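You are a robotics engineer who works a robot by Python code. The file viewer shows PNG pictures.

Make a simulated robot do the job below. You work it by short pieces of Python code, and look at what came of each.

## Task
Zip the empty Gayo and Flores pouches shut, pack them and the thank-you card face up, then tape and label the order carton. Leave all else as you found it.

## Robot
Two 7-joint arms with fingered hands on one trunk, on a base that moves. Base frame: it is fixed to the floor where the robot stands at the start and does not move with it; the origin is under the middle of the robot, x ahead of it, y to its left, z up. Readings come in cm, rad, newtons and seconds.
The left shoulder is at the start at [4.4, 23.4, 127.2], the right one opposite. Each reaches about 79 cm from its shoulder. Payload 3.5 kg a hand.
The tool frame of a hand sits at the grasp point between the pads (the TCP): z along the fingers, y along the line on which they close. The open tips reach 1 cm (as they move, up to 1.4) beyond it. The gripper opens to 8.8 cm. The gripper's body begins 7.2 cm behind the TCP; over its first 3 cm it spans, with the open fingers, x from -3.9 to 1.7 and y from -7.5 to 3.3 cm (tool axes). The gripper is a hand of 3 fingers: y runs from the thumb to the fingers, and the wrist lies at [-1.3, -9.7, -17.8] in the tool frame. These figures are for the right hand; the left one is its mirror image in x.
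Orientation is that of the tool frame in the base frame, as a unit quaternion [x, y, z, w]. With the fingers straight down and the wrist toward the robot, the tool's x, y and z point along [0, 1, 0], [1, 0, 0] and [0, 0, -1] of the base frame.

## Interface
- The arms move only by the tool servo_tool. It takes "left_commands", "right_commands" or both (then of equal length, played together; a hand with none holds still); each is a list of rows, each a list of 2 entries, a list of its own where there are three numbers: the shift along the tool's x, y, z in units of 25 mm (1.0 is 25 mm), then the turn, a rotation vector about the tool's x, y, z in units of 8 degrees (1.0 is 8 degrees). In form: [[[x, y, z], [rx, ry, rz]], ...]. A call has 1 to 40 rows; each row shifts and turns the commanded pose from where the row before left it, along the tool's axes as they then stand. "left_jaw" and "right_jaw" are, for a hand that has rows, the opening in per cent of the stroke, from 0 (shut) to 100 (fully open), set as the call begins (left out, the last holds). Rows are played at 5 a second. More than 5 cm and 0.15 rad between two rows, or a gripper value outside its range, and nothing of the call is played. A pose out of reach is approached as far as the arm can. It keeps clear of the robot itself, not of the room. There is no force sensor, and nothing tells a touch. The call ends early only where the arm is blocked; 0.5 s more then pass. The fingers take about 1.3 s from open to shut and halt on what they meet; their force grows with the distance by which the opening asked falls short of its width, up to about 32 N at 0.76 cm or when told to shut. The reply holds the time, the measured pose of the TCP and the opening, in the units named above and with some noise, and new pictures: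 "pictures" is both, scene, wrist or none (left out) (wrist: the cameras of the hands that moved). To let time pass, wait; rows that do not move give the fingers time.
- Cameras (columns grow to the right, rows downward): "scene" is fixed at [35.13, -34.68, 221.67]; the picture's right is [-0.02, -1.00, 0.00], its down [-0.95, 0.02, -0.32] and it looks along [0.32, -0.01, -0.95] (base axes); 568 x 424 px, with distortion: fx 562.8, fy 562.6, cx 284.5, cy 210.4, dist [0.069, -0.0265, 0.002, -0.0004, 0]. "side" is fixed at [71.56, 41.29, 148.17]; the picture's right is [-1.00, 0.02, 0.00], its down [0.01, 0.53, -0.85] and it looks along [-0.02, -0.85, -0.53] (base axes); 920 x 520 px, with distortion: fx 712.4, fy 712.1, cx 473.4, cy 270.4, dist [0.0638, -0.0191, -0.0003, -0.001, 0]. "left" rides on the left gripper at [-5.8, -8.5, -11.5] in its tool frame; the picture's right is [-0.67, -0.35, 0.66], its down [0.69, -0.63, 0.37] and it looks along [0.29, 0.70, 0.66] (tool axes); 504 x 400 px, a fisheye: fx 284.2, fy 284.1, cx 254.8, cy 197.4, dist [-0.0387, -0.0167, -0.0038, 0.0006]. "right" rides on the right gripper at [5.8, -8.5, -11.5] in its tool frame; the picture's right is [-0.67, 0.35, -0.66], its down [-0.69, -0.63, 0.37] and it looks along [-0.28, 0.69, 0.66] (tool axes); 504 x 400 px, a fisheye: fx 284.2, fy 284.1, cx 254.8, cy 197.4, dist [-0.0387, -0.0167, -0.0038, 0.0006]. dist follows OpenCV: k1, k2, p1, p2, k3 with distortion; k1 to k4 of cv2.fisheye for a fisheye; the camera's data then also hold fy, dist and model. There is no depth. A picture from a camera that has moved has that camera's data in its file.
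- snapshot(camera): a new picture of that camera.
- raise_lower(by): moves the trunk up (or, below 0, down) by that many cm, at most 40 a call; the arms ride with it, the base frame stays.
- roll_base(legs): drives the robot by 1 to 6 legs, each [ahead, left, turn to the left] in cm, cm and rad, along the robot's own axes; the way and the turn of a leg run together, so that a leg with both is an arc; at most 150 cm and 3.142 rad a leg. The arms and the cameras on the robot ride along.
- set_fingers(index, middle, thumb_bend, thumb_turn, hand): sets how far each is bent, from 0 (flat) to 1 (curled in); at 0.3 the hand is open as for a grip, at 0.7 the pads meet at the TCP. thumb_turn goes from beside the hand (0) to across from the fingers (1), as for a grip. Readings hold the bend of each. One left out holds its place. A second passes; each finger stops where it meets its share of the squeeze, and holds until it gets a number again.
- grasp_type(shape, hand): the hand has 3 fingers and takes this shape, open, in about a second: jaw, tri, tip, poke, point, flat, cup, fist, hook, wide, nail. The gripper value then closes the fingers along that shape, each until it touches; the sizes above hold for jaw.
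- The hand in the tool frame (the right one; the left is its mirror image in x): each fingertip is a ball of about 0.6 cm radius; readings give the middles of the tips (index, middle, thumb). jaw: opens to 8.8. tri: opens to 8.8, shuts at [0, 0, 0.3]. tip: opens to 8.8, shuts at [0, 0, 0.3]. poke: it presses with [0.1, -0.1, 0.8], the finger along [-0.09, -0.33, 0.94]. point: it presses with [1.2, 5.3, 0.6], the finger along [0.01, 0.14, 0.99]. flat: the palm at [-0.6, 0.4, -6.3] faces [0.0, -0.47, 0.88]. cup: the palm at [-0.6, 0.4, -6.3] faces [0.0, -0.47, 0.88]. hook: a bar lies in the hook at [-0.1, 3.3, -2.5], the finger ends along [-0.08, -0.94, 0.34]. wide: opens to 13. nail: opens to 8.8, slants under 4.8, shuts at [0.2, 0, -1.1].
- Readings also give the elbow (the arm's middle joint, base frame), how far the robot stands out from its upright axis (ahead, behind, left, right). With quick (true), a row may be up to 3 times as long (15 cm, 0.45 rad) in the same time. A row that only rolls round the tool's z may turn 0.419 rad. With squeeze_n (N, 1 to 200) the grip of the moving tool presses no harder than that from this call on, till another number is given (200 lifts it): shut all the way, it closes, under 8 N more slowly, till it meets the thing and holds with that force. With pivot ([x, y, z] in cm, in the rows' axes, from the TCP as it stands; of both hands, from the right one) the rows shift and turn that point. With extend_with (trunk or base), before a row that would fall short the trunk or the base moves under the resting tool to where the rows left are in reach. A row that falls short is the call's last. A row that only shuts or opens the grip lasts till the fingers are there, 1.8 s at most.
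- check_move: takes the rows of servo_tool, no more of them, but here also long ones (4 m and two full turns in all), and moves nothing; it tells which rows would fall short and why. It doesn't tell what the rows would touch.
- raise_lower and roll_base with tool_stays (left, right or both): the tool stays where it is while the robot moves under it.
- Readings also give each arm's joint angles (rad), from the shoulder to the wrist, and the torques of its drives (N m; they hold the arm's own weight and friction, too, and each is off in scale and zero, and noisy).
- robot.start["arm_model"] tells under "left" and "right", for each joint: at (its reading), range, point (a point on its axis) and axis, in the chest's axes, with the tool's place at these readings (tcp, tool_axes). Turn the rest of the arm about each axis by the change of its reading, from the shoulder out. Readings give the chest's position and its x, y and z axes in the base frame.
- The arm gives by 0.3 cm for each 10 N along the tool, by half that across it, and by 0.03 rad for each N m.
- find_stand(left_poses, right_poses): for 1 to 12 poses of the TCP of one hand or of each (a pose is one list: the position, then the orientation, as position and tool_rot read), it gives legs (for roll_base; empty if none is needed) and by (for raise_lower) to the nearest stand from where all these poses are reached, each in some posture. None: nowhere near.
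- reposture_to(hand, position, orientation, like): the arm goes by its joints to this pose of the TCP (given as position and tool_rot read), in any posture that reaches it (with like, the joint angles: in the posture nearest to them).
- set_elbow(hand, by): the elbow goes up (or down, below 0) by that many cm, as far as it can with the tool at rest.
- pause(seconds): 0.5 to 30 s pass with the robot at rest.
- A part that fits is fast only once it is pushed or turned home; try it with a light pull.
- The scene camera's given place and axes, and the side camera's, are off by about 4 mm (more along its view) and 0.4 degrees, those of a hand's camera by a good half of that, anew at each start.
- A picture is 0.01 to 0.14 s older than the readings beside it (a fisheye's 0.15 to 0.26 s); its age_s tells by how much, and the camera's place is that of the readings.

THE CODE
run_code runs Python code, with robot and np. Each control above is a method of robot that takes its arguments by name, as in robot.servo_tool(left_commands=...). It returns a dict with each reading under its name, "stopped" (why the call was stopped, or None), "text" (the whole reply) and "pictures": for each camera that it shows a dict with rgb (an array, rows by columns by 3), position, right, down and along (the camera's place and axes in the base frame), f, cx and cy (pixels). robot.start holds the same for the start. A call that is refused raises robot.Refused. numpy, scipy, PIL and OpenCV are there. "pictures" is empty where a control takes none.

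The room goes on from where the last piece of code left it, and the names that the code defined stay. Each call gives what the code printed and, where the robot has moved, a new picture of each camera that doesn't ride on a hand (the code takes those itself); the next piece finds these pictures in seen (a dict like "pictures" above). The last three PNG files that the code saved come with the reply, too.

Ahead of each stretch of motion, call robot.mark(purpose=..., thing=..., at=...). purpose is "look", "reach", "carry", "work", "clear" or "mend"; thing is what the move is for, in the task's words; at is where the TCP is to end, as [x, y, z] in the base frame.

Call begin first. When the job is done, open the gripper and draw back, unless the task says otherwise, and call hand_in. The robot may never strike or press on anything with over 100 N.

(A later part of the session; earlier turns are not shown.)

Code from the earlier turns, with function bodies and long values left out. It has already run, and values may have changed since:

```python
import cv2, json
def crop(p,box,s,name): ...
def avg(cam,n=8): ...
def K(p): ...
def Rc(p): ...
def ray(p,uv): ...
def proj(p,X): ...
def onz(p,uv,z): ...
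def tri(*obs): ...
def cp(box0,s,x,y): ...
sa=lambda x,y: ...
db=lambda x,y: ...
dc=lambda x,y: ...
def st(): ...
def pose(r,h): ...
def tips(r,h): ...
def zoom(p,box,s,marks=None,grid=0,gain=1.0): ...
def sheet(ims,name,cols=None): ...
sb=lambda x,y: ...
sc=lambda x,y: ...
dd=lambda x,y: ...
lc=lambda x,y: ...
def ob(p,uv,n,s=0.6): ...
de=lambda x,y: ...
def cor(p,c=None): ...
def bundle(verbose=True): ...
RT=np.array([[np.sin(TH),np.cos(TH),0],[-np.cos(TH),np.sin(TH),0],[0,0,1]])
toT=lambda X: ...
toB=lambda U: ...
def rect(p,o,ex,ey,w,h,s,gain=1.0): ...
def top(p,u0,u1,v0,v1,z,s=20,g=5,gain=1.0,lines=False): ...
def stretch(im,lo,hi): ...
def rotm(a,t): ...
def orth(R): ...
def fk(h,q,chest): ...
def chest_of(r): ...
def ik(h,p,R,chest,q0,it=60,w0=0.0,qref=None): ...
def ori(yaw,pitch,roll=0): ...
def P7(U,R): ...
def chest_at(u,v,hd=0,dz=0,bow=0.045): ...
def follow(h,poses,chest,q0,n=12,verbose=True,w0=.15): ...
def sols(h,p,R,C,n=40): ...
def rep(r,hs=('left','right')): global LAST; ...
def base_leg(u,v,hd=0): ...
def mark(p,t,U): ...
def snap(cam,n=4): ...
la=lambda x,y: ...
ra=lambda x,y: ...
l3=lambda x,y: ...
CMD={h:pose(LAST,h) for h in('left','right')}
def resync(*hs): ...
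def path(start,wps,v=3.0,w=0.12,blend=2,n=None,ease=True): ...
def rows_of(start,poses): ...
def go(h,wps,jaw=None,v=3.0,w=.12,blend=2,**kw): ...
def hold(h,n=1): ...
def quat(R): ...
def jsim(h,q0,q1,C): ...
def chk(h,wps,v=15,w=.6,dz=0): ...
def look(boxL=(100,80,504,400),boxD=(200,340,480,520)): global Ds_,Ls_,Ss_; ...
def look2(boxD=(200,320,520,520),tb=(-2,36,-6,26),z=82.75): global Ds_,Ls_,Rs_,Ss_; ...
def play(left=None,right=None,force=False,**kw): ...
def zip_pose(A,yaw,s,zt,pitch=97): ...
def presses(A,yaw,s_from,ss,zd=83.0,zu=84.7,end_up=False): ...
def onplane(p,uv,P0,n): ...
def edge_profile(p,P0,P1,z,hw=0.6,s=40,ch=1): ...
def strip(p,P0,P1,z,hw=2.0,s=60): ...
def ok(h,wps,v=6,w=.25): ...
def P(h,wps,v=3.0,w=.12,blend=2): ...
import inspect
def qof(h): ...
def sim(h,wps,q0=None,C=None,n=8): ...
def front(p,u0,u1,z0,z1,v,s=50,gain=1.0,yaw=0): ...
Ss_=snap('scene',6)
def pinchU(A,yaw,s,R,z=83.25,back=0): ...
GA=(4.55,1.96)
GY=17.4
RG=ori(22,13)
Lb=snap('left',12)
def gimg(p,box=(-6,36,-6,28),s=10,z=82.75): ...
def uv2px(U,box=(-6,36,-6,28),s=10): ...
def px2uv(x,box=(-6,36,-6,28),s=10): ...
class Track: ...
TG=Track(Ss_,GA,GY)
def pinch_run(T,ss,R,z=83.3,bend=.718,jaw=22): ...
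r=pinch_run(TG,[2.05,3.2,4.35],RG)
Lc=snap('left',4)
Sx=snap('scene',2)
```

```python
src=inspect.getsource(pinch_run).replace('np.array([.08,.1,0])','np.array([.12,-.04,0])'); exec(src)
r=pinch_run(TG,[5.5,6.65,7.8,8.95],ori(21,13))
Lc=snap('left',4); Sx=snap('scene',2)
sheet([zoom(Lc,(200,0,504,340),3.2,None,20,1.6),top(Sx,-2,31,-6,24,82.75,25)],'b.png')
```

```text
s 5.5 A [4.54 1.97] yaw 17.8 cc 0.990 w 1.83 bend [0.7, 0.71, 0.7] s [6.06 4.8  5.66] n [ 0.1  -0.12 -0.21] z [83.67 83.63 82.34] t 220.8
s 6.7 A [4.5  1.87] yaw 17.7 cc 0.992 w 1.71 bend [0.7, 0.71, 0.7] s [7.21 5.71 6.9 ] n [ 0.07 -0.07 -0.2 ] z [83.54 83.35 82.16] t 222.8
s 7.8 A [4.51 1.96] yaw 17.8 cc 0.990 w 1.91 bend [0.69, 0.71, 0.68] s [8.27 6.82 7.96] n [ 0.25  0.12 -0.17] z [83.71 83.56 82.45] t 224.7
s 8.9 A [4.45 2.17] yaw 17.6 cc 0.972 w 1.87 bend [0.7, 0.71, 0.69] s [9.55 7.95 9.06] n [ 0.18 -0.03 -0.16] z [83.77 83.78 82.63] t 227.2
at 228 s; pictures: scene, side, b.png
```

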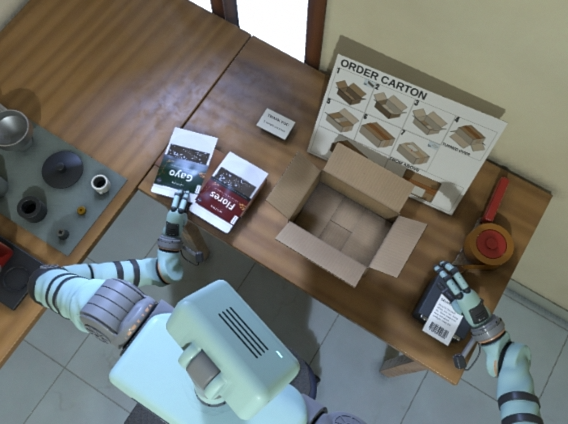

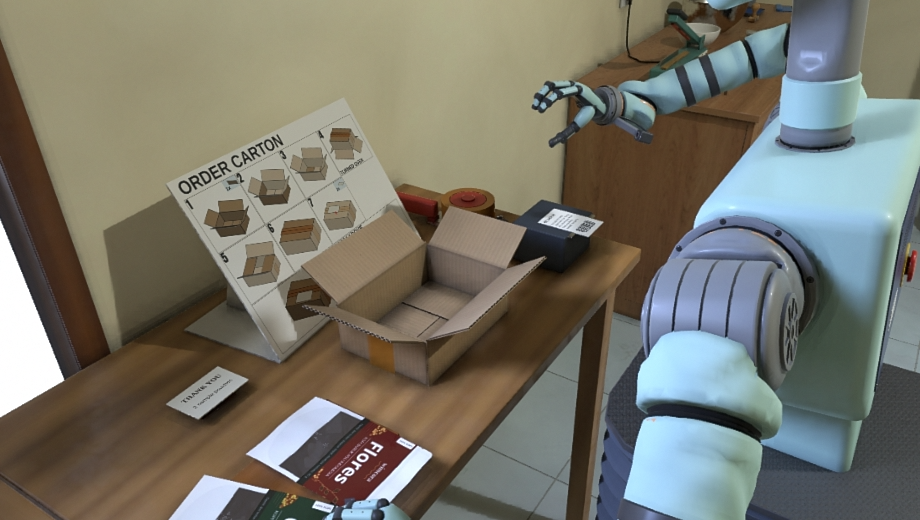

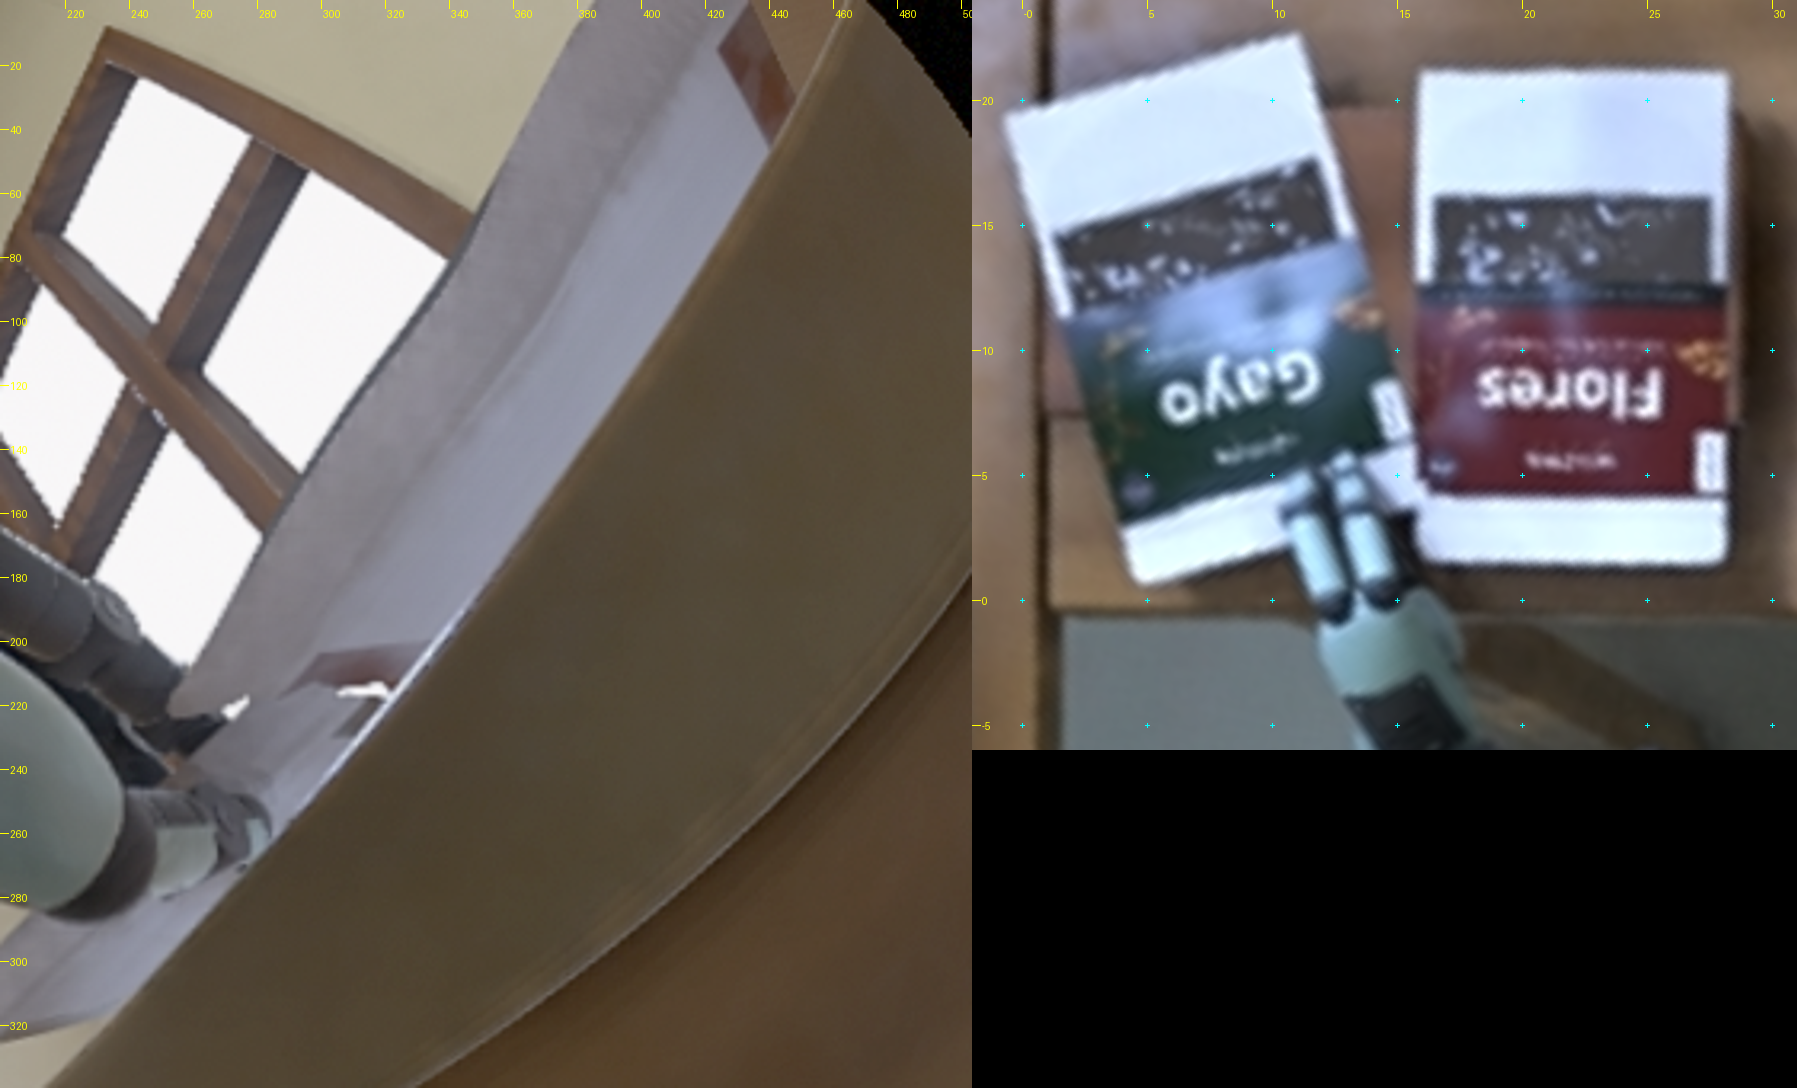

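```python
U=toT(CMD['left'][0])+np.array([-.8,-.9,0.05])
r=go('left',[(U,ori(21,13))],v=.7,blend=1,quiet=True)
src=inspect.getsource(pinch_run) if False else src.replace('<2.2','<2.6'); exec(src)
r=pinch_run(TG,[10.1,11.2],ori(19,13),z=83.35)
Lc=snap('left',4); Sx=snap('scene',4)
sheet([zoom(Lc,(200,0,504,340),3.2,None,20,1.6),top(Sx,-2,31,-6,24,82.75,25)],'b.png')
```

```text
s 10.1 A [3.51 2.06] yaw 13.7 cc 0.968 w 2.16 bend [0.7, 0.71, 0.7] s [10.45  9.06 10.17] n [ 0.15 -0.13 -0.16] z [83.77 83.57 82.47] t 233.5
s 11.2 A [3.58 2.31] yaw 12.1 cc 0.965 w 2.14 bend [0.7, 0.71, 0.7] s [11.7  10.14 11.37] n [ 0.29 -0.05 -0.04] z [83.87 83.83 82.59] t 235.8
at 237 s; pictures: scene, side, b.png
```

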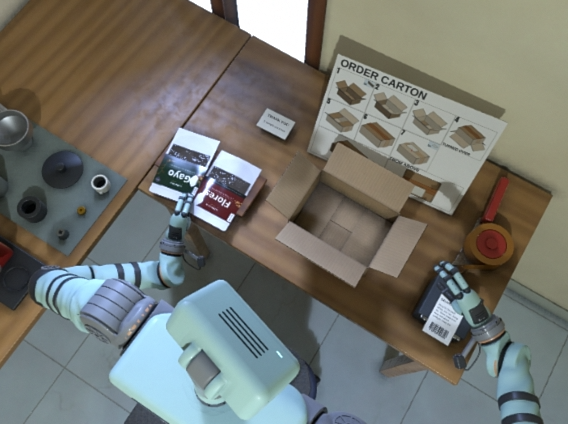

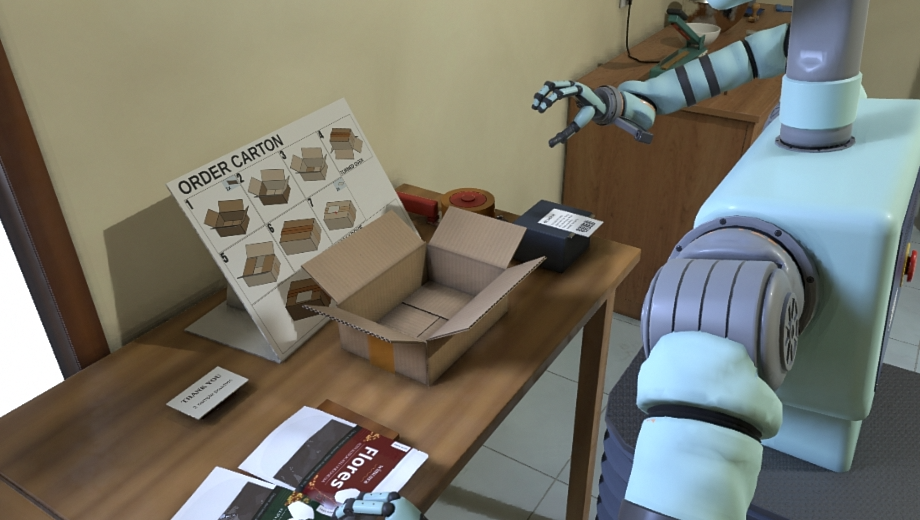

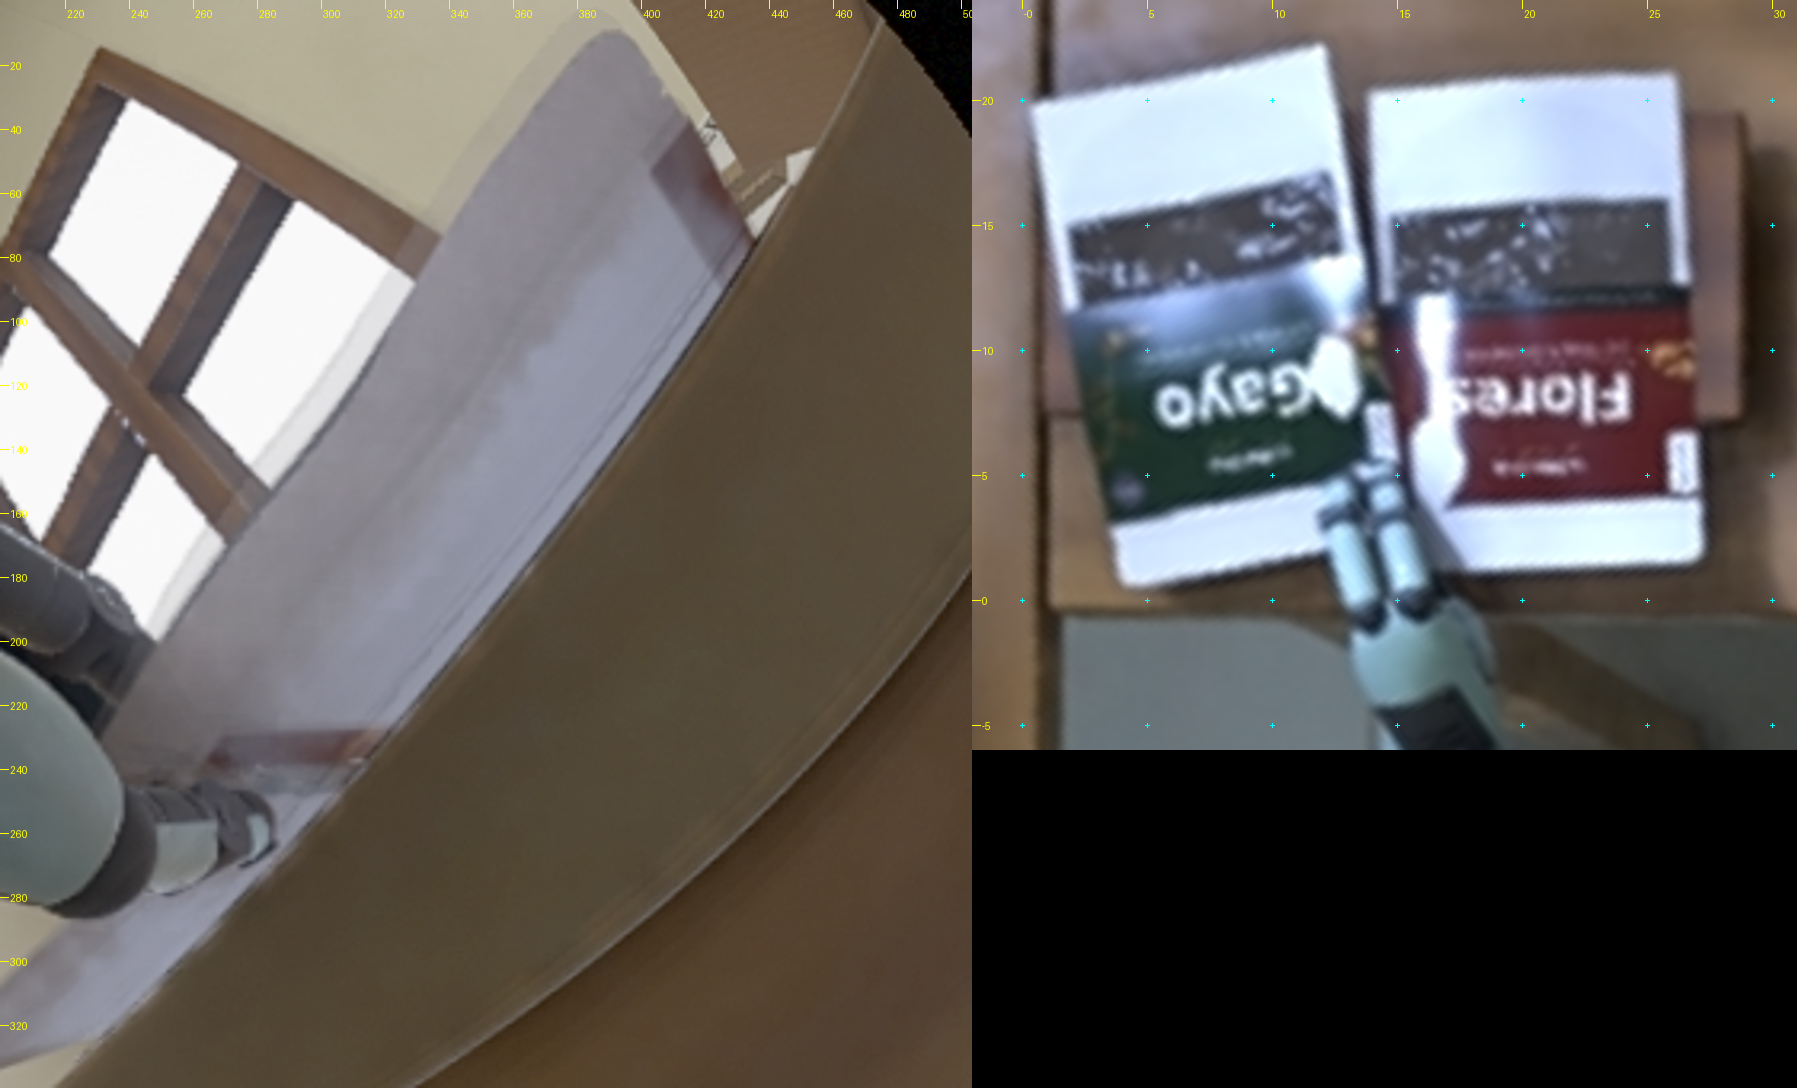

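```python
r=play(left=hold('left',2),lj=24)
look2(tb=(-2,31,-6,24),boxD=(160,380,480,520))
```

```text
t 240.5 stopped: None
  left tcp [14.55  4.42 83.29] z [-0.32  0.92 -0.23] y [-0.08  0.22  0.97] w 2.32 bend [0.6, 0.6, 0.6, 1.0] 
     q [-0.12  0.9  -0.76  1.85 -1.17 -1.72  2.77] elb [  4. -32.  95.]
   off left [ 0.04 -0.02 -0.18] [-0.26 -0.31  0.11]
at 241 s; pictures: scene, side, a.png
```

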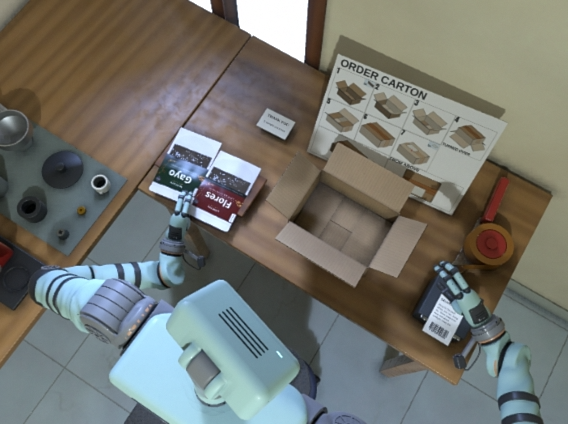

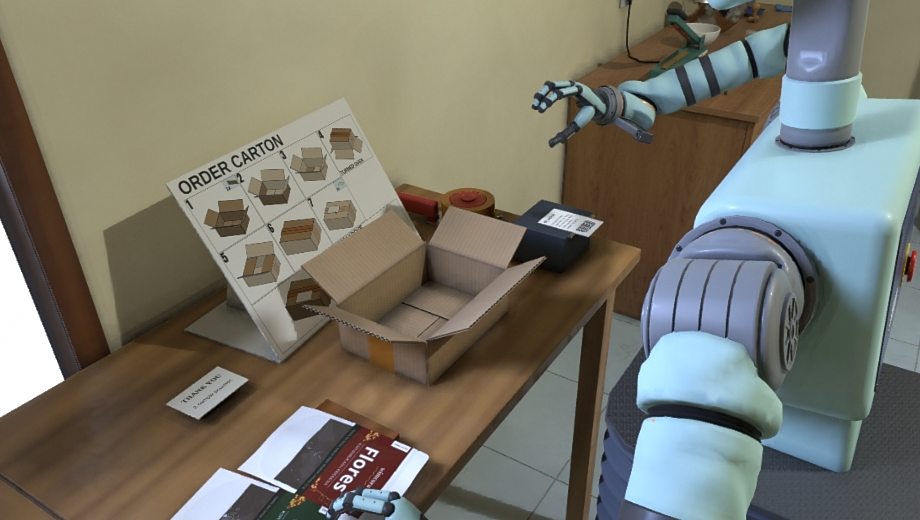

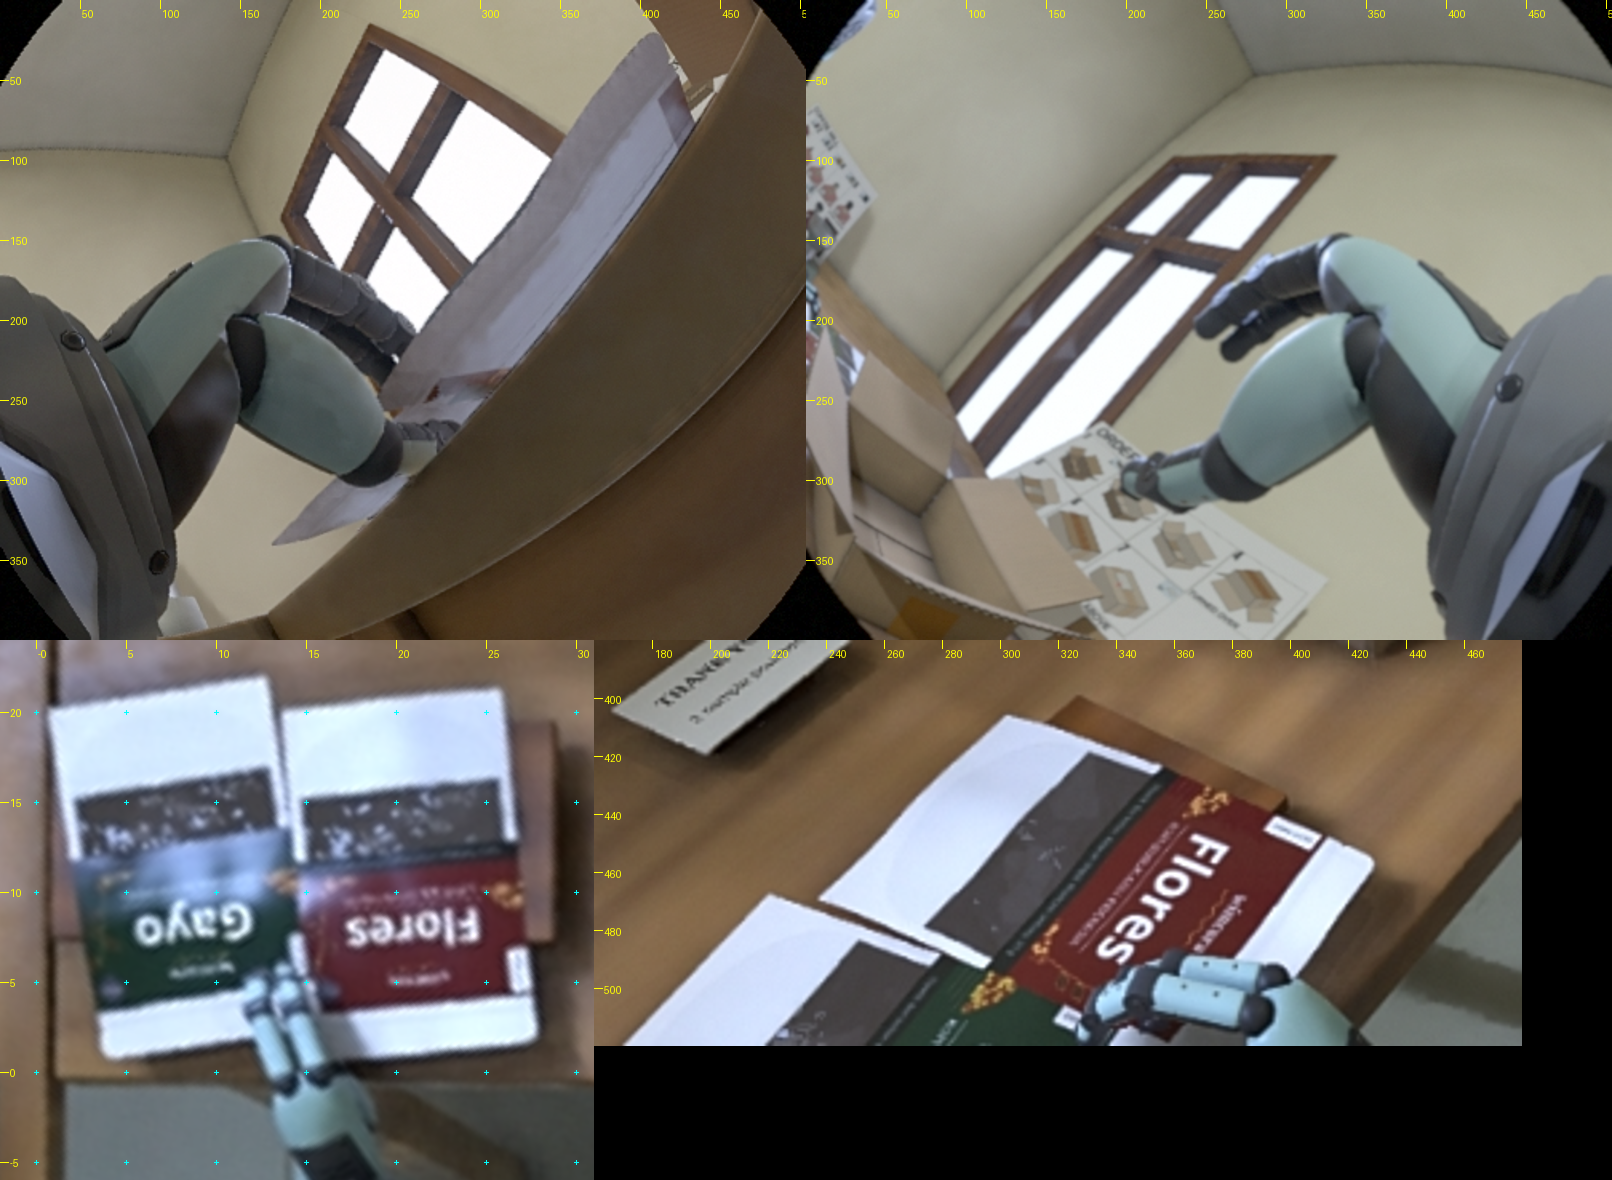

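```python
Ss_=snap('scene',6); Ds_=snap('side',6); Lc=snap('left',6)
sheet([top(Ss_,-2,31,-3,11,82.7,45),top(Ds_,-2,31,-3,11,82.7,45)],'b.png',1)
zoom(Lc,(200,0,504,340),4,None,20,1.6).save('c.png')
```

```text
at 241 s; pictures: b.png, c.png
```

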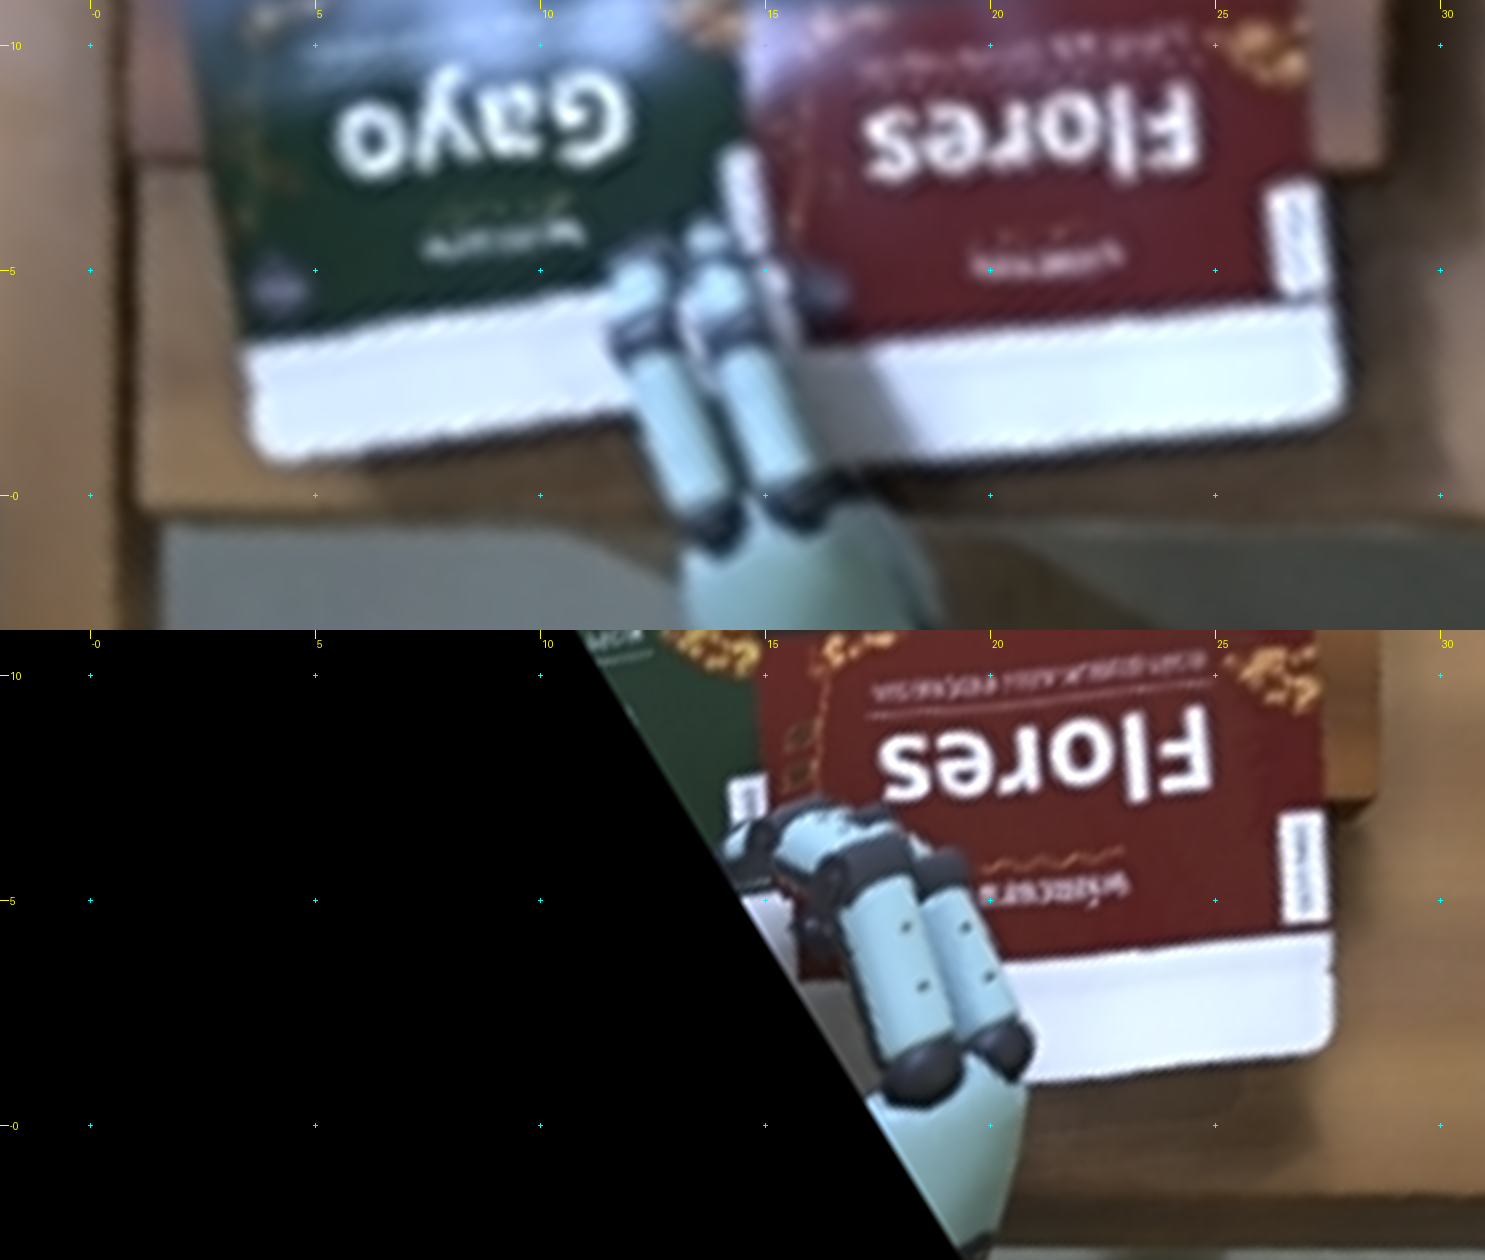

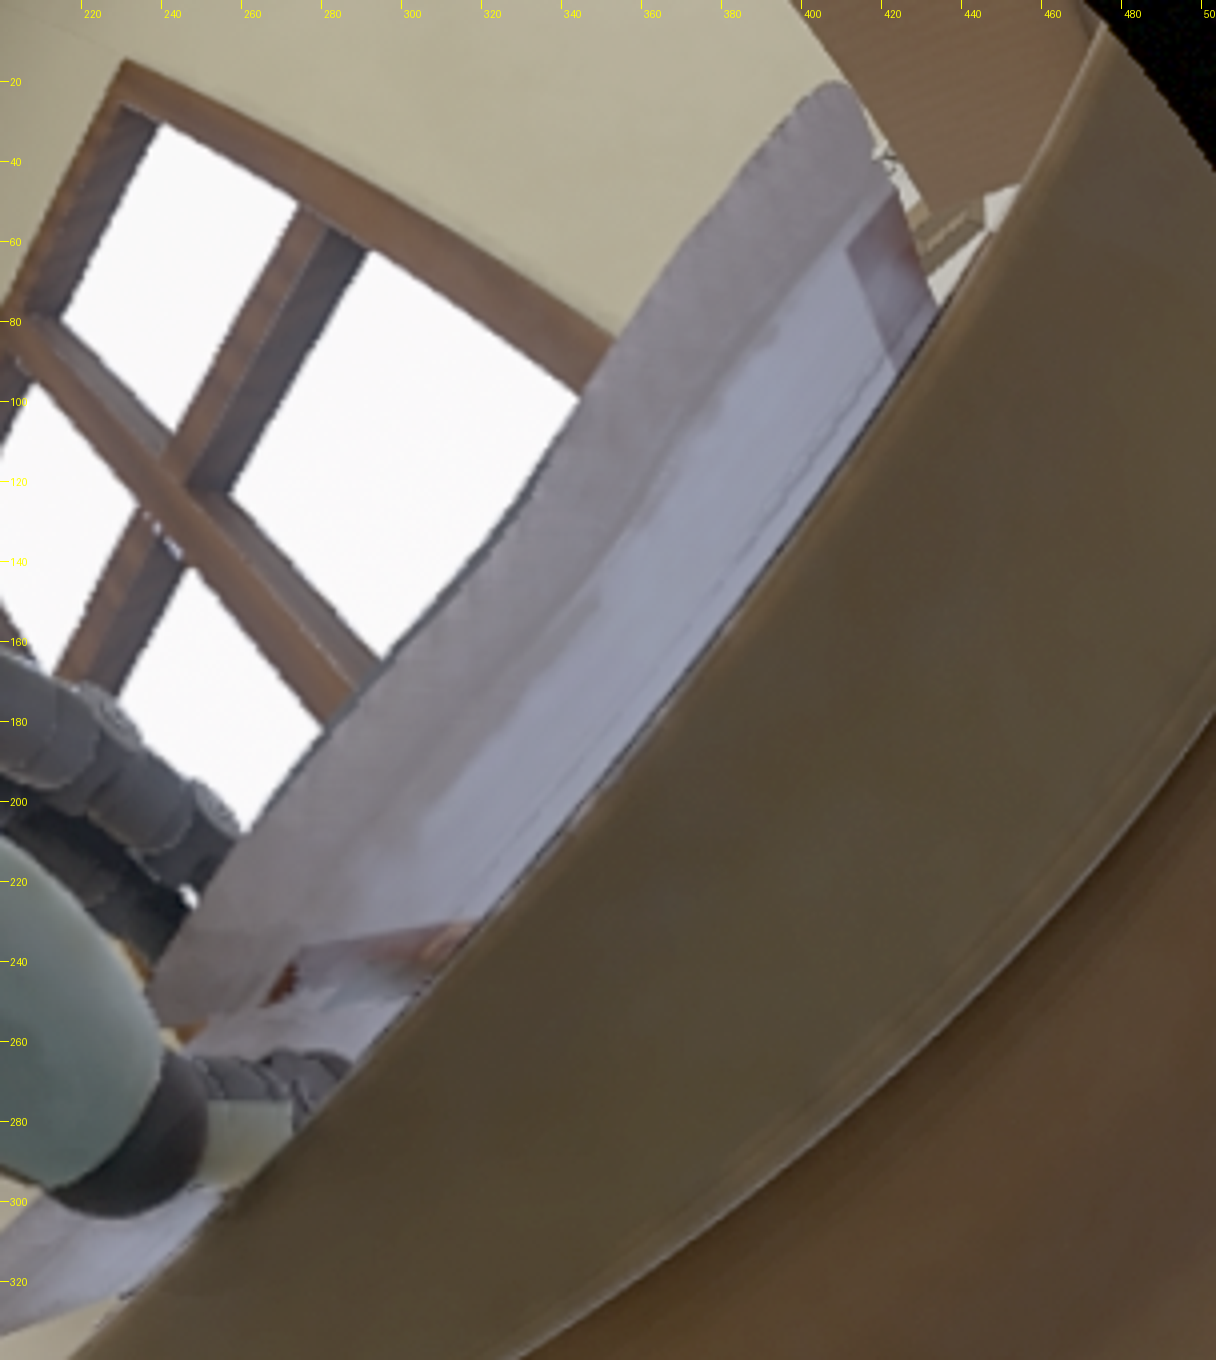

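```python
FA=(15.7,2.75); FY=5.2; TF=Track(Ss_,FA,FY)
# keep Gayo's edge out of the Flores mask
RF=ori(11,13)
U=pinchU(FA,FY,1.1,RF,83.35)-np.array([.1,-.04,0])
print(ok('left',[(U,RF),(U+[12,1,0],ori(7,13))]))
mark('work','Flores pouch zip',U+[12,1,0])
r=go('left',[(U,RF)],v=1.5,w=.1,blend=1,quiet=True)
r=robot.set_fingers(hand='left',index=.718,middle=.718,thumb_bend=.718); print(r['left_bend'],np.round([toT(x) for x in tips(r,'left')],2))
r=go('left',[(U+[2.0,0,0.1],RF)],v=.7,blend=1)
look2(tb=(-2,31,-6,24),boxD=(160,380,480,520))
```

```text
(True, [1, 4], 'every row is in reach')
[0.7, 0.71, 0.69, 1.0] [[17.38  3.14 83.91]
 [16.02  2.75 83.73]
 [17.    2.65 82.66]]
t 244.0 stopped: None
  left tcp [18.82  2.63 83.24] z [-0.19  0.95 -0.23] y [-0.05  0.22  0.97] w 0.02 bend [0.7, 0.71, 0.69, 1.0] 
     q [-0.11  0.92 -0.87  1.9  -1.25 -1.72  2.79] elb [  4. -32.  95.]
   off left [ 0.07  0.02 -0.33] [-0.19 -0.4   0.24]
at 244 s; pictures: scene, side, a.png
```

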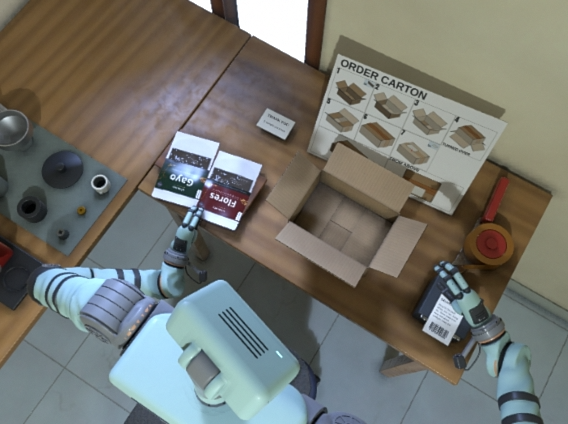

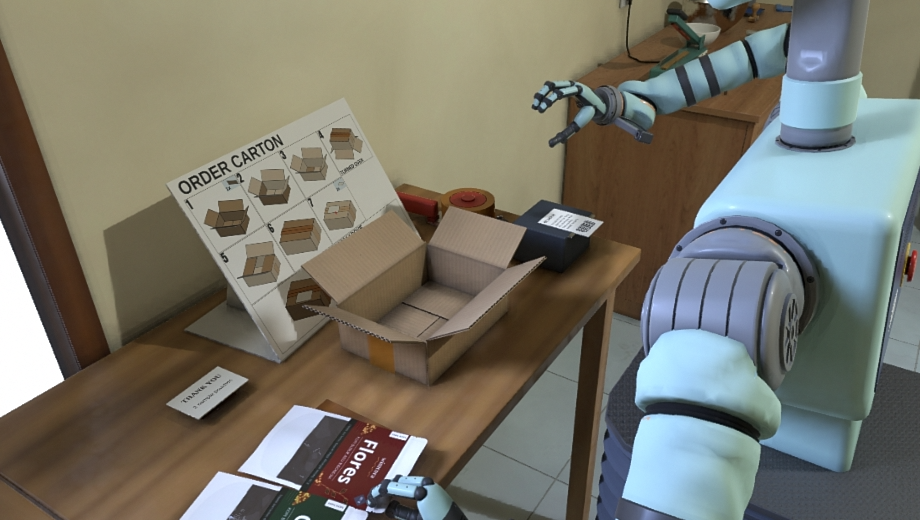

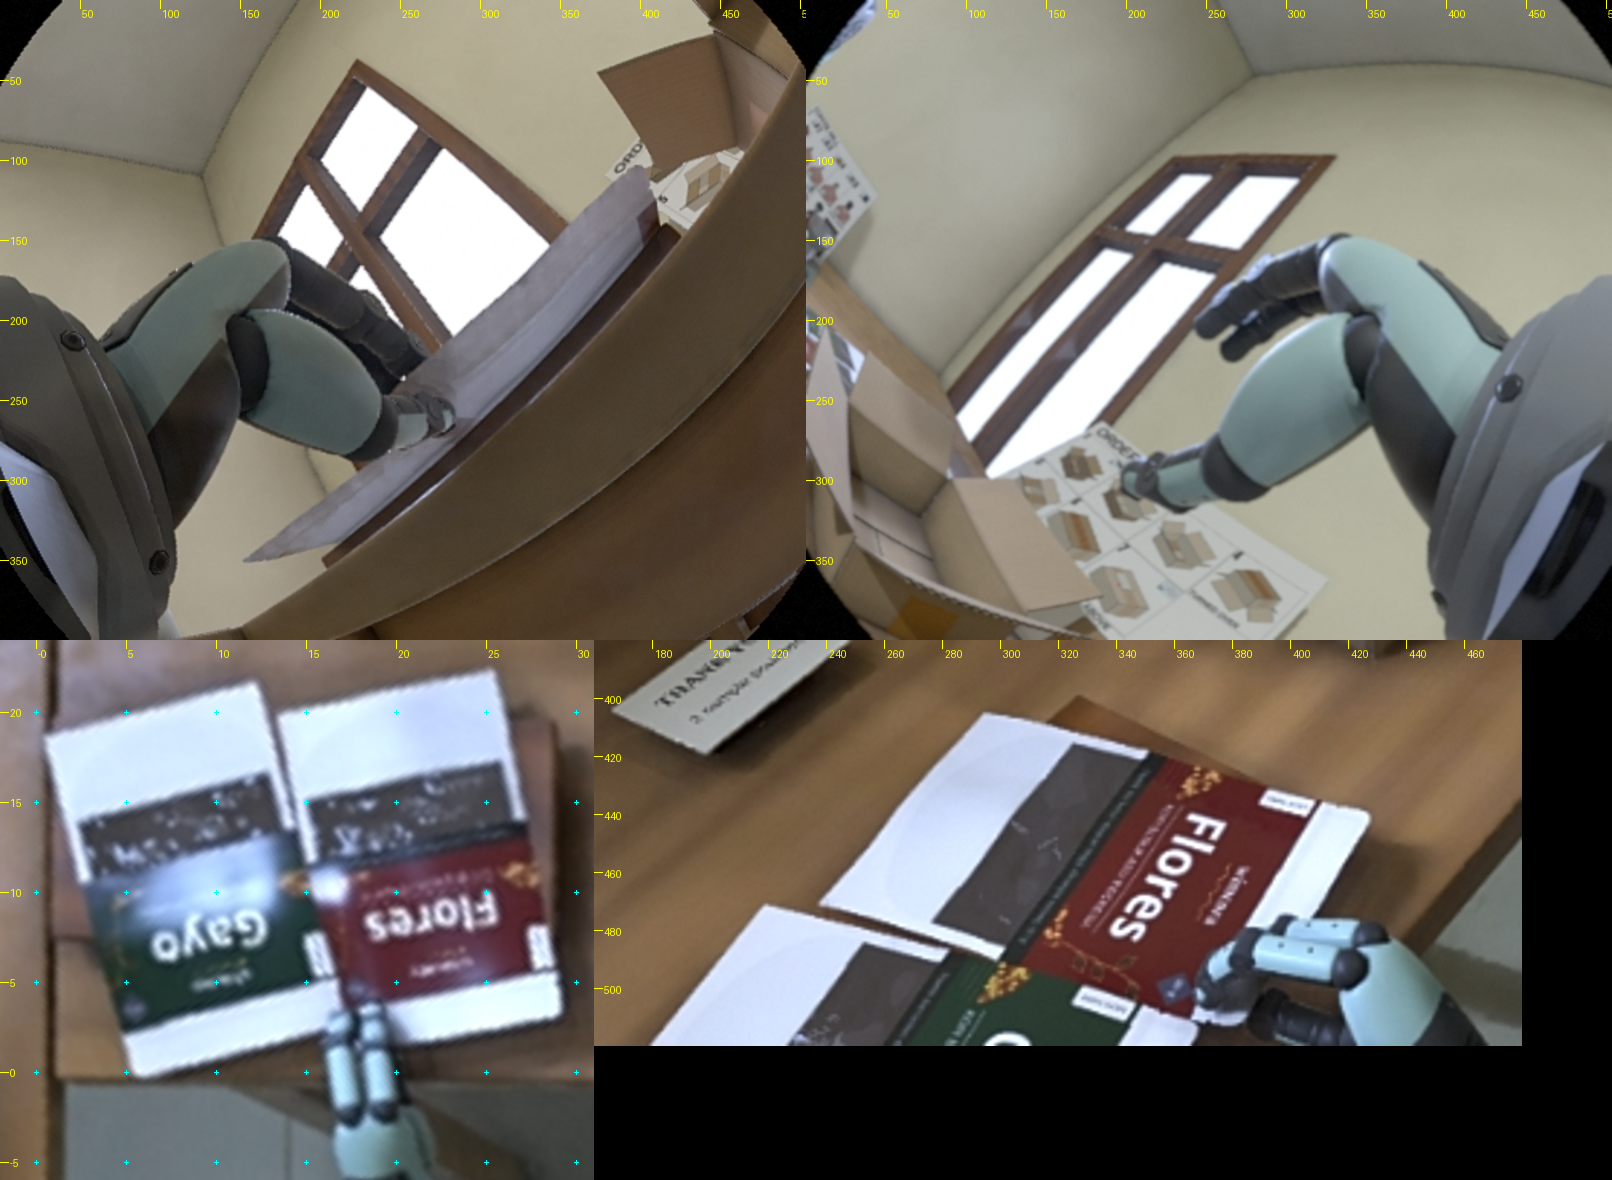

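```python
U=toT(CMD['left'][0])
mark('mend','Flores pouch',U+[.6,0,2.4])
r=go('left',[(U+[.6,0,2.4],RF)],v=1.2,blend=1)
look2(tb=(-2,31,-6,24),boxD=(160,380,480,520))
```

```text
t 245.8 stopped: None
  left tcp [19.41  2.64 85.64] z [-0.19  0.96 -0.23] y [-0.05  0.22  0.97] w 0.02 bend [0.71, 0.71, 0.69, 1.0] 
     q [-0.12  0.96 -0.85  2.   -1.24 -1.71  2.72] elb [  3. -32.  96.]
   off left [ 0.06  0.02 -0.33] [-0.1  -0.19  0.15]
at 246 s; pictures: scene, side, a.png
```

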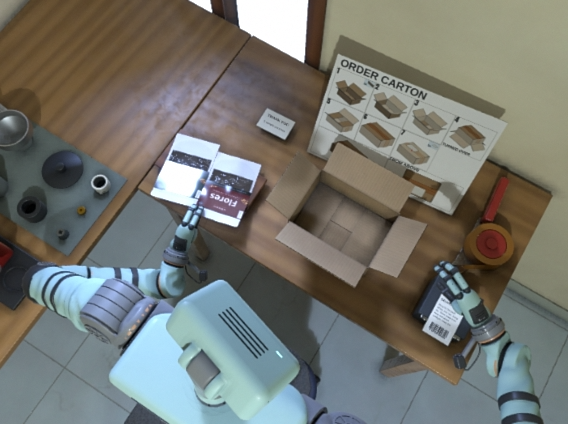

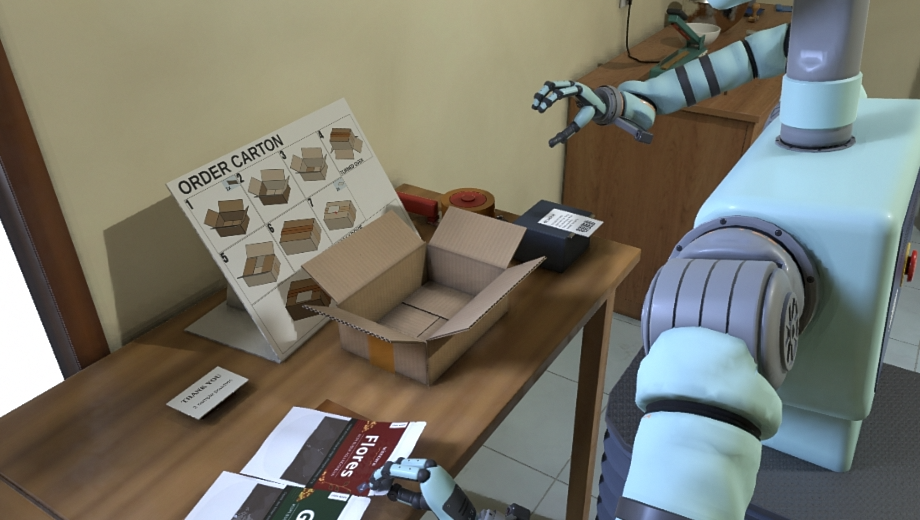

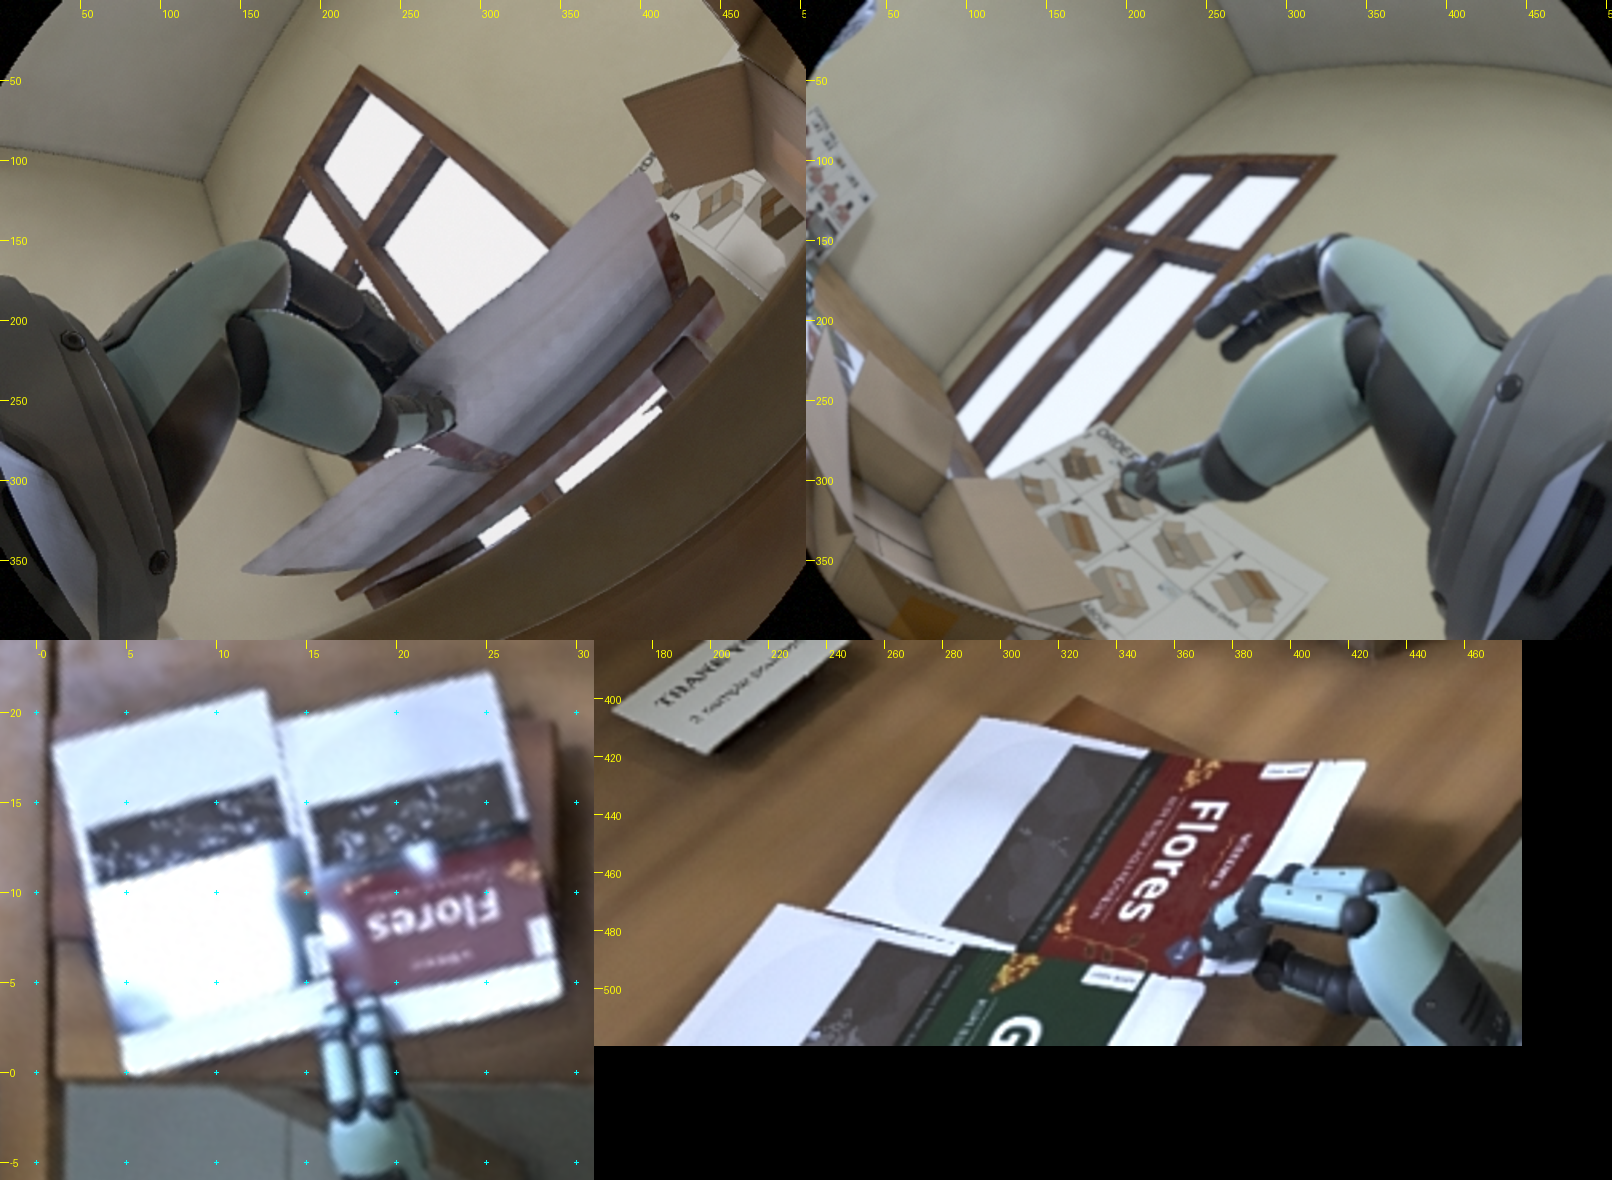

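```python
U=toT(CMD['left'][0])
r=go('left',[(U+[-.9,0,-2.5],RF)],v=1.2,blend=1,quiet=True)
Ss_=snap('scene',4); Ds_=snap('side',4)
print(TF(Ss_),np.round([toT(x) for x in tips(r,'left')],2))
sheet([top(Ss_,-2,31,-3,11,82.8,45),top(Ds_,-2,31,-3,11,82.8,45)],'b.png',1)
```

```text
(array([16.94,  2.93]), np.float64(10.5217521056182), 0.9863684705408873) [[18.95  3.08 83.51]
 [17.61  2.68 83.48]
 [18.56  2.67 82.35]]
at 251 s; pictures: scene, side, b.png
```

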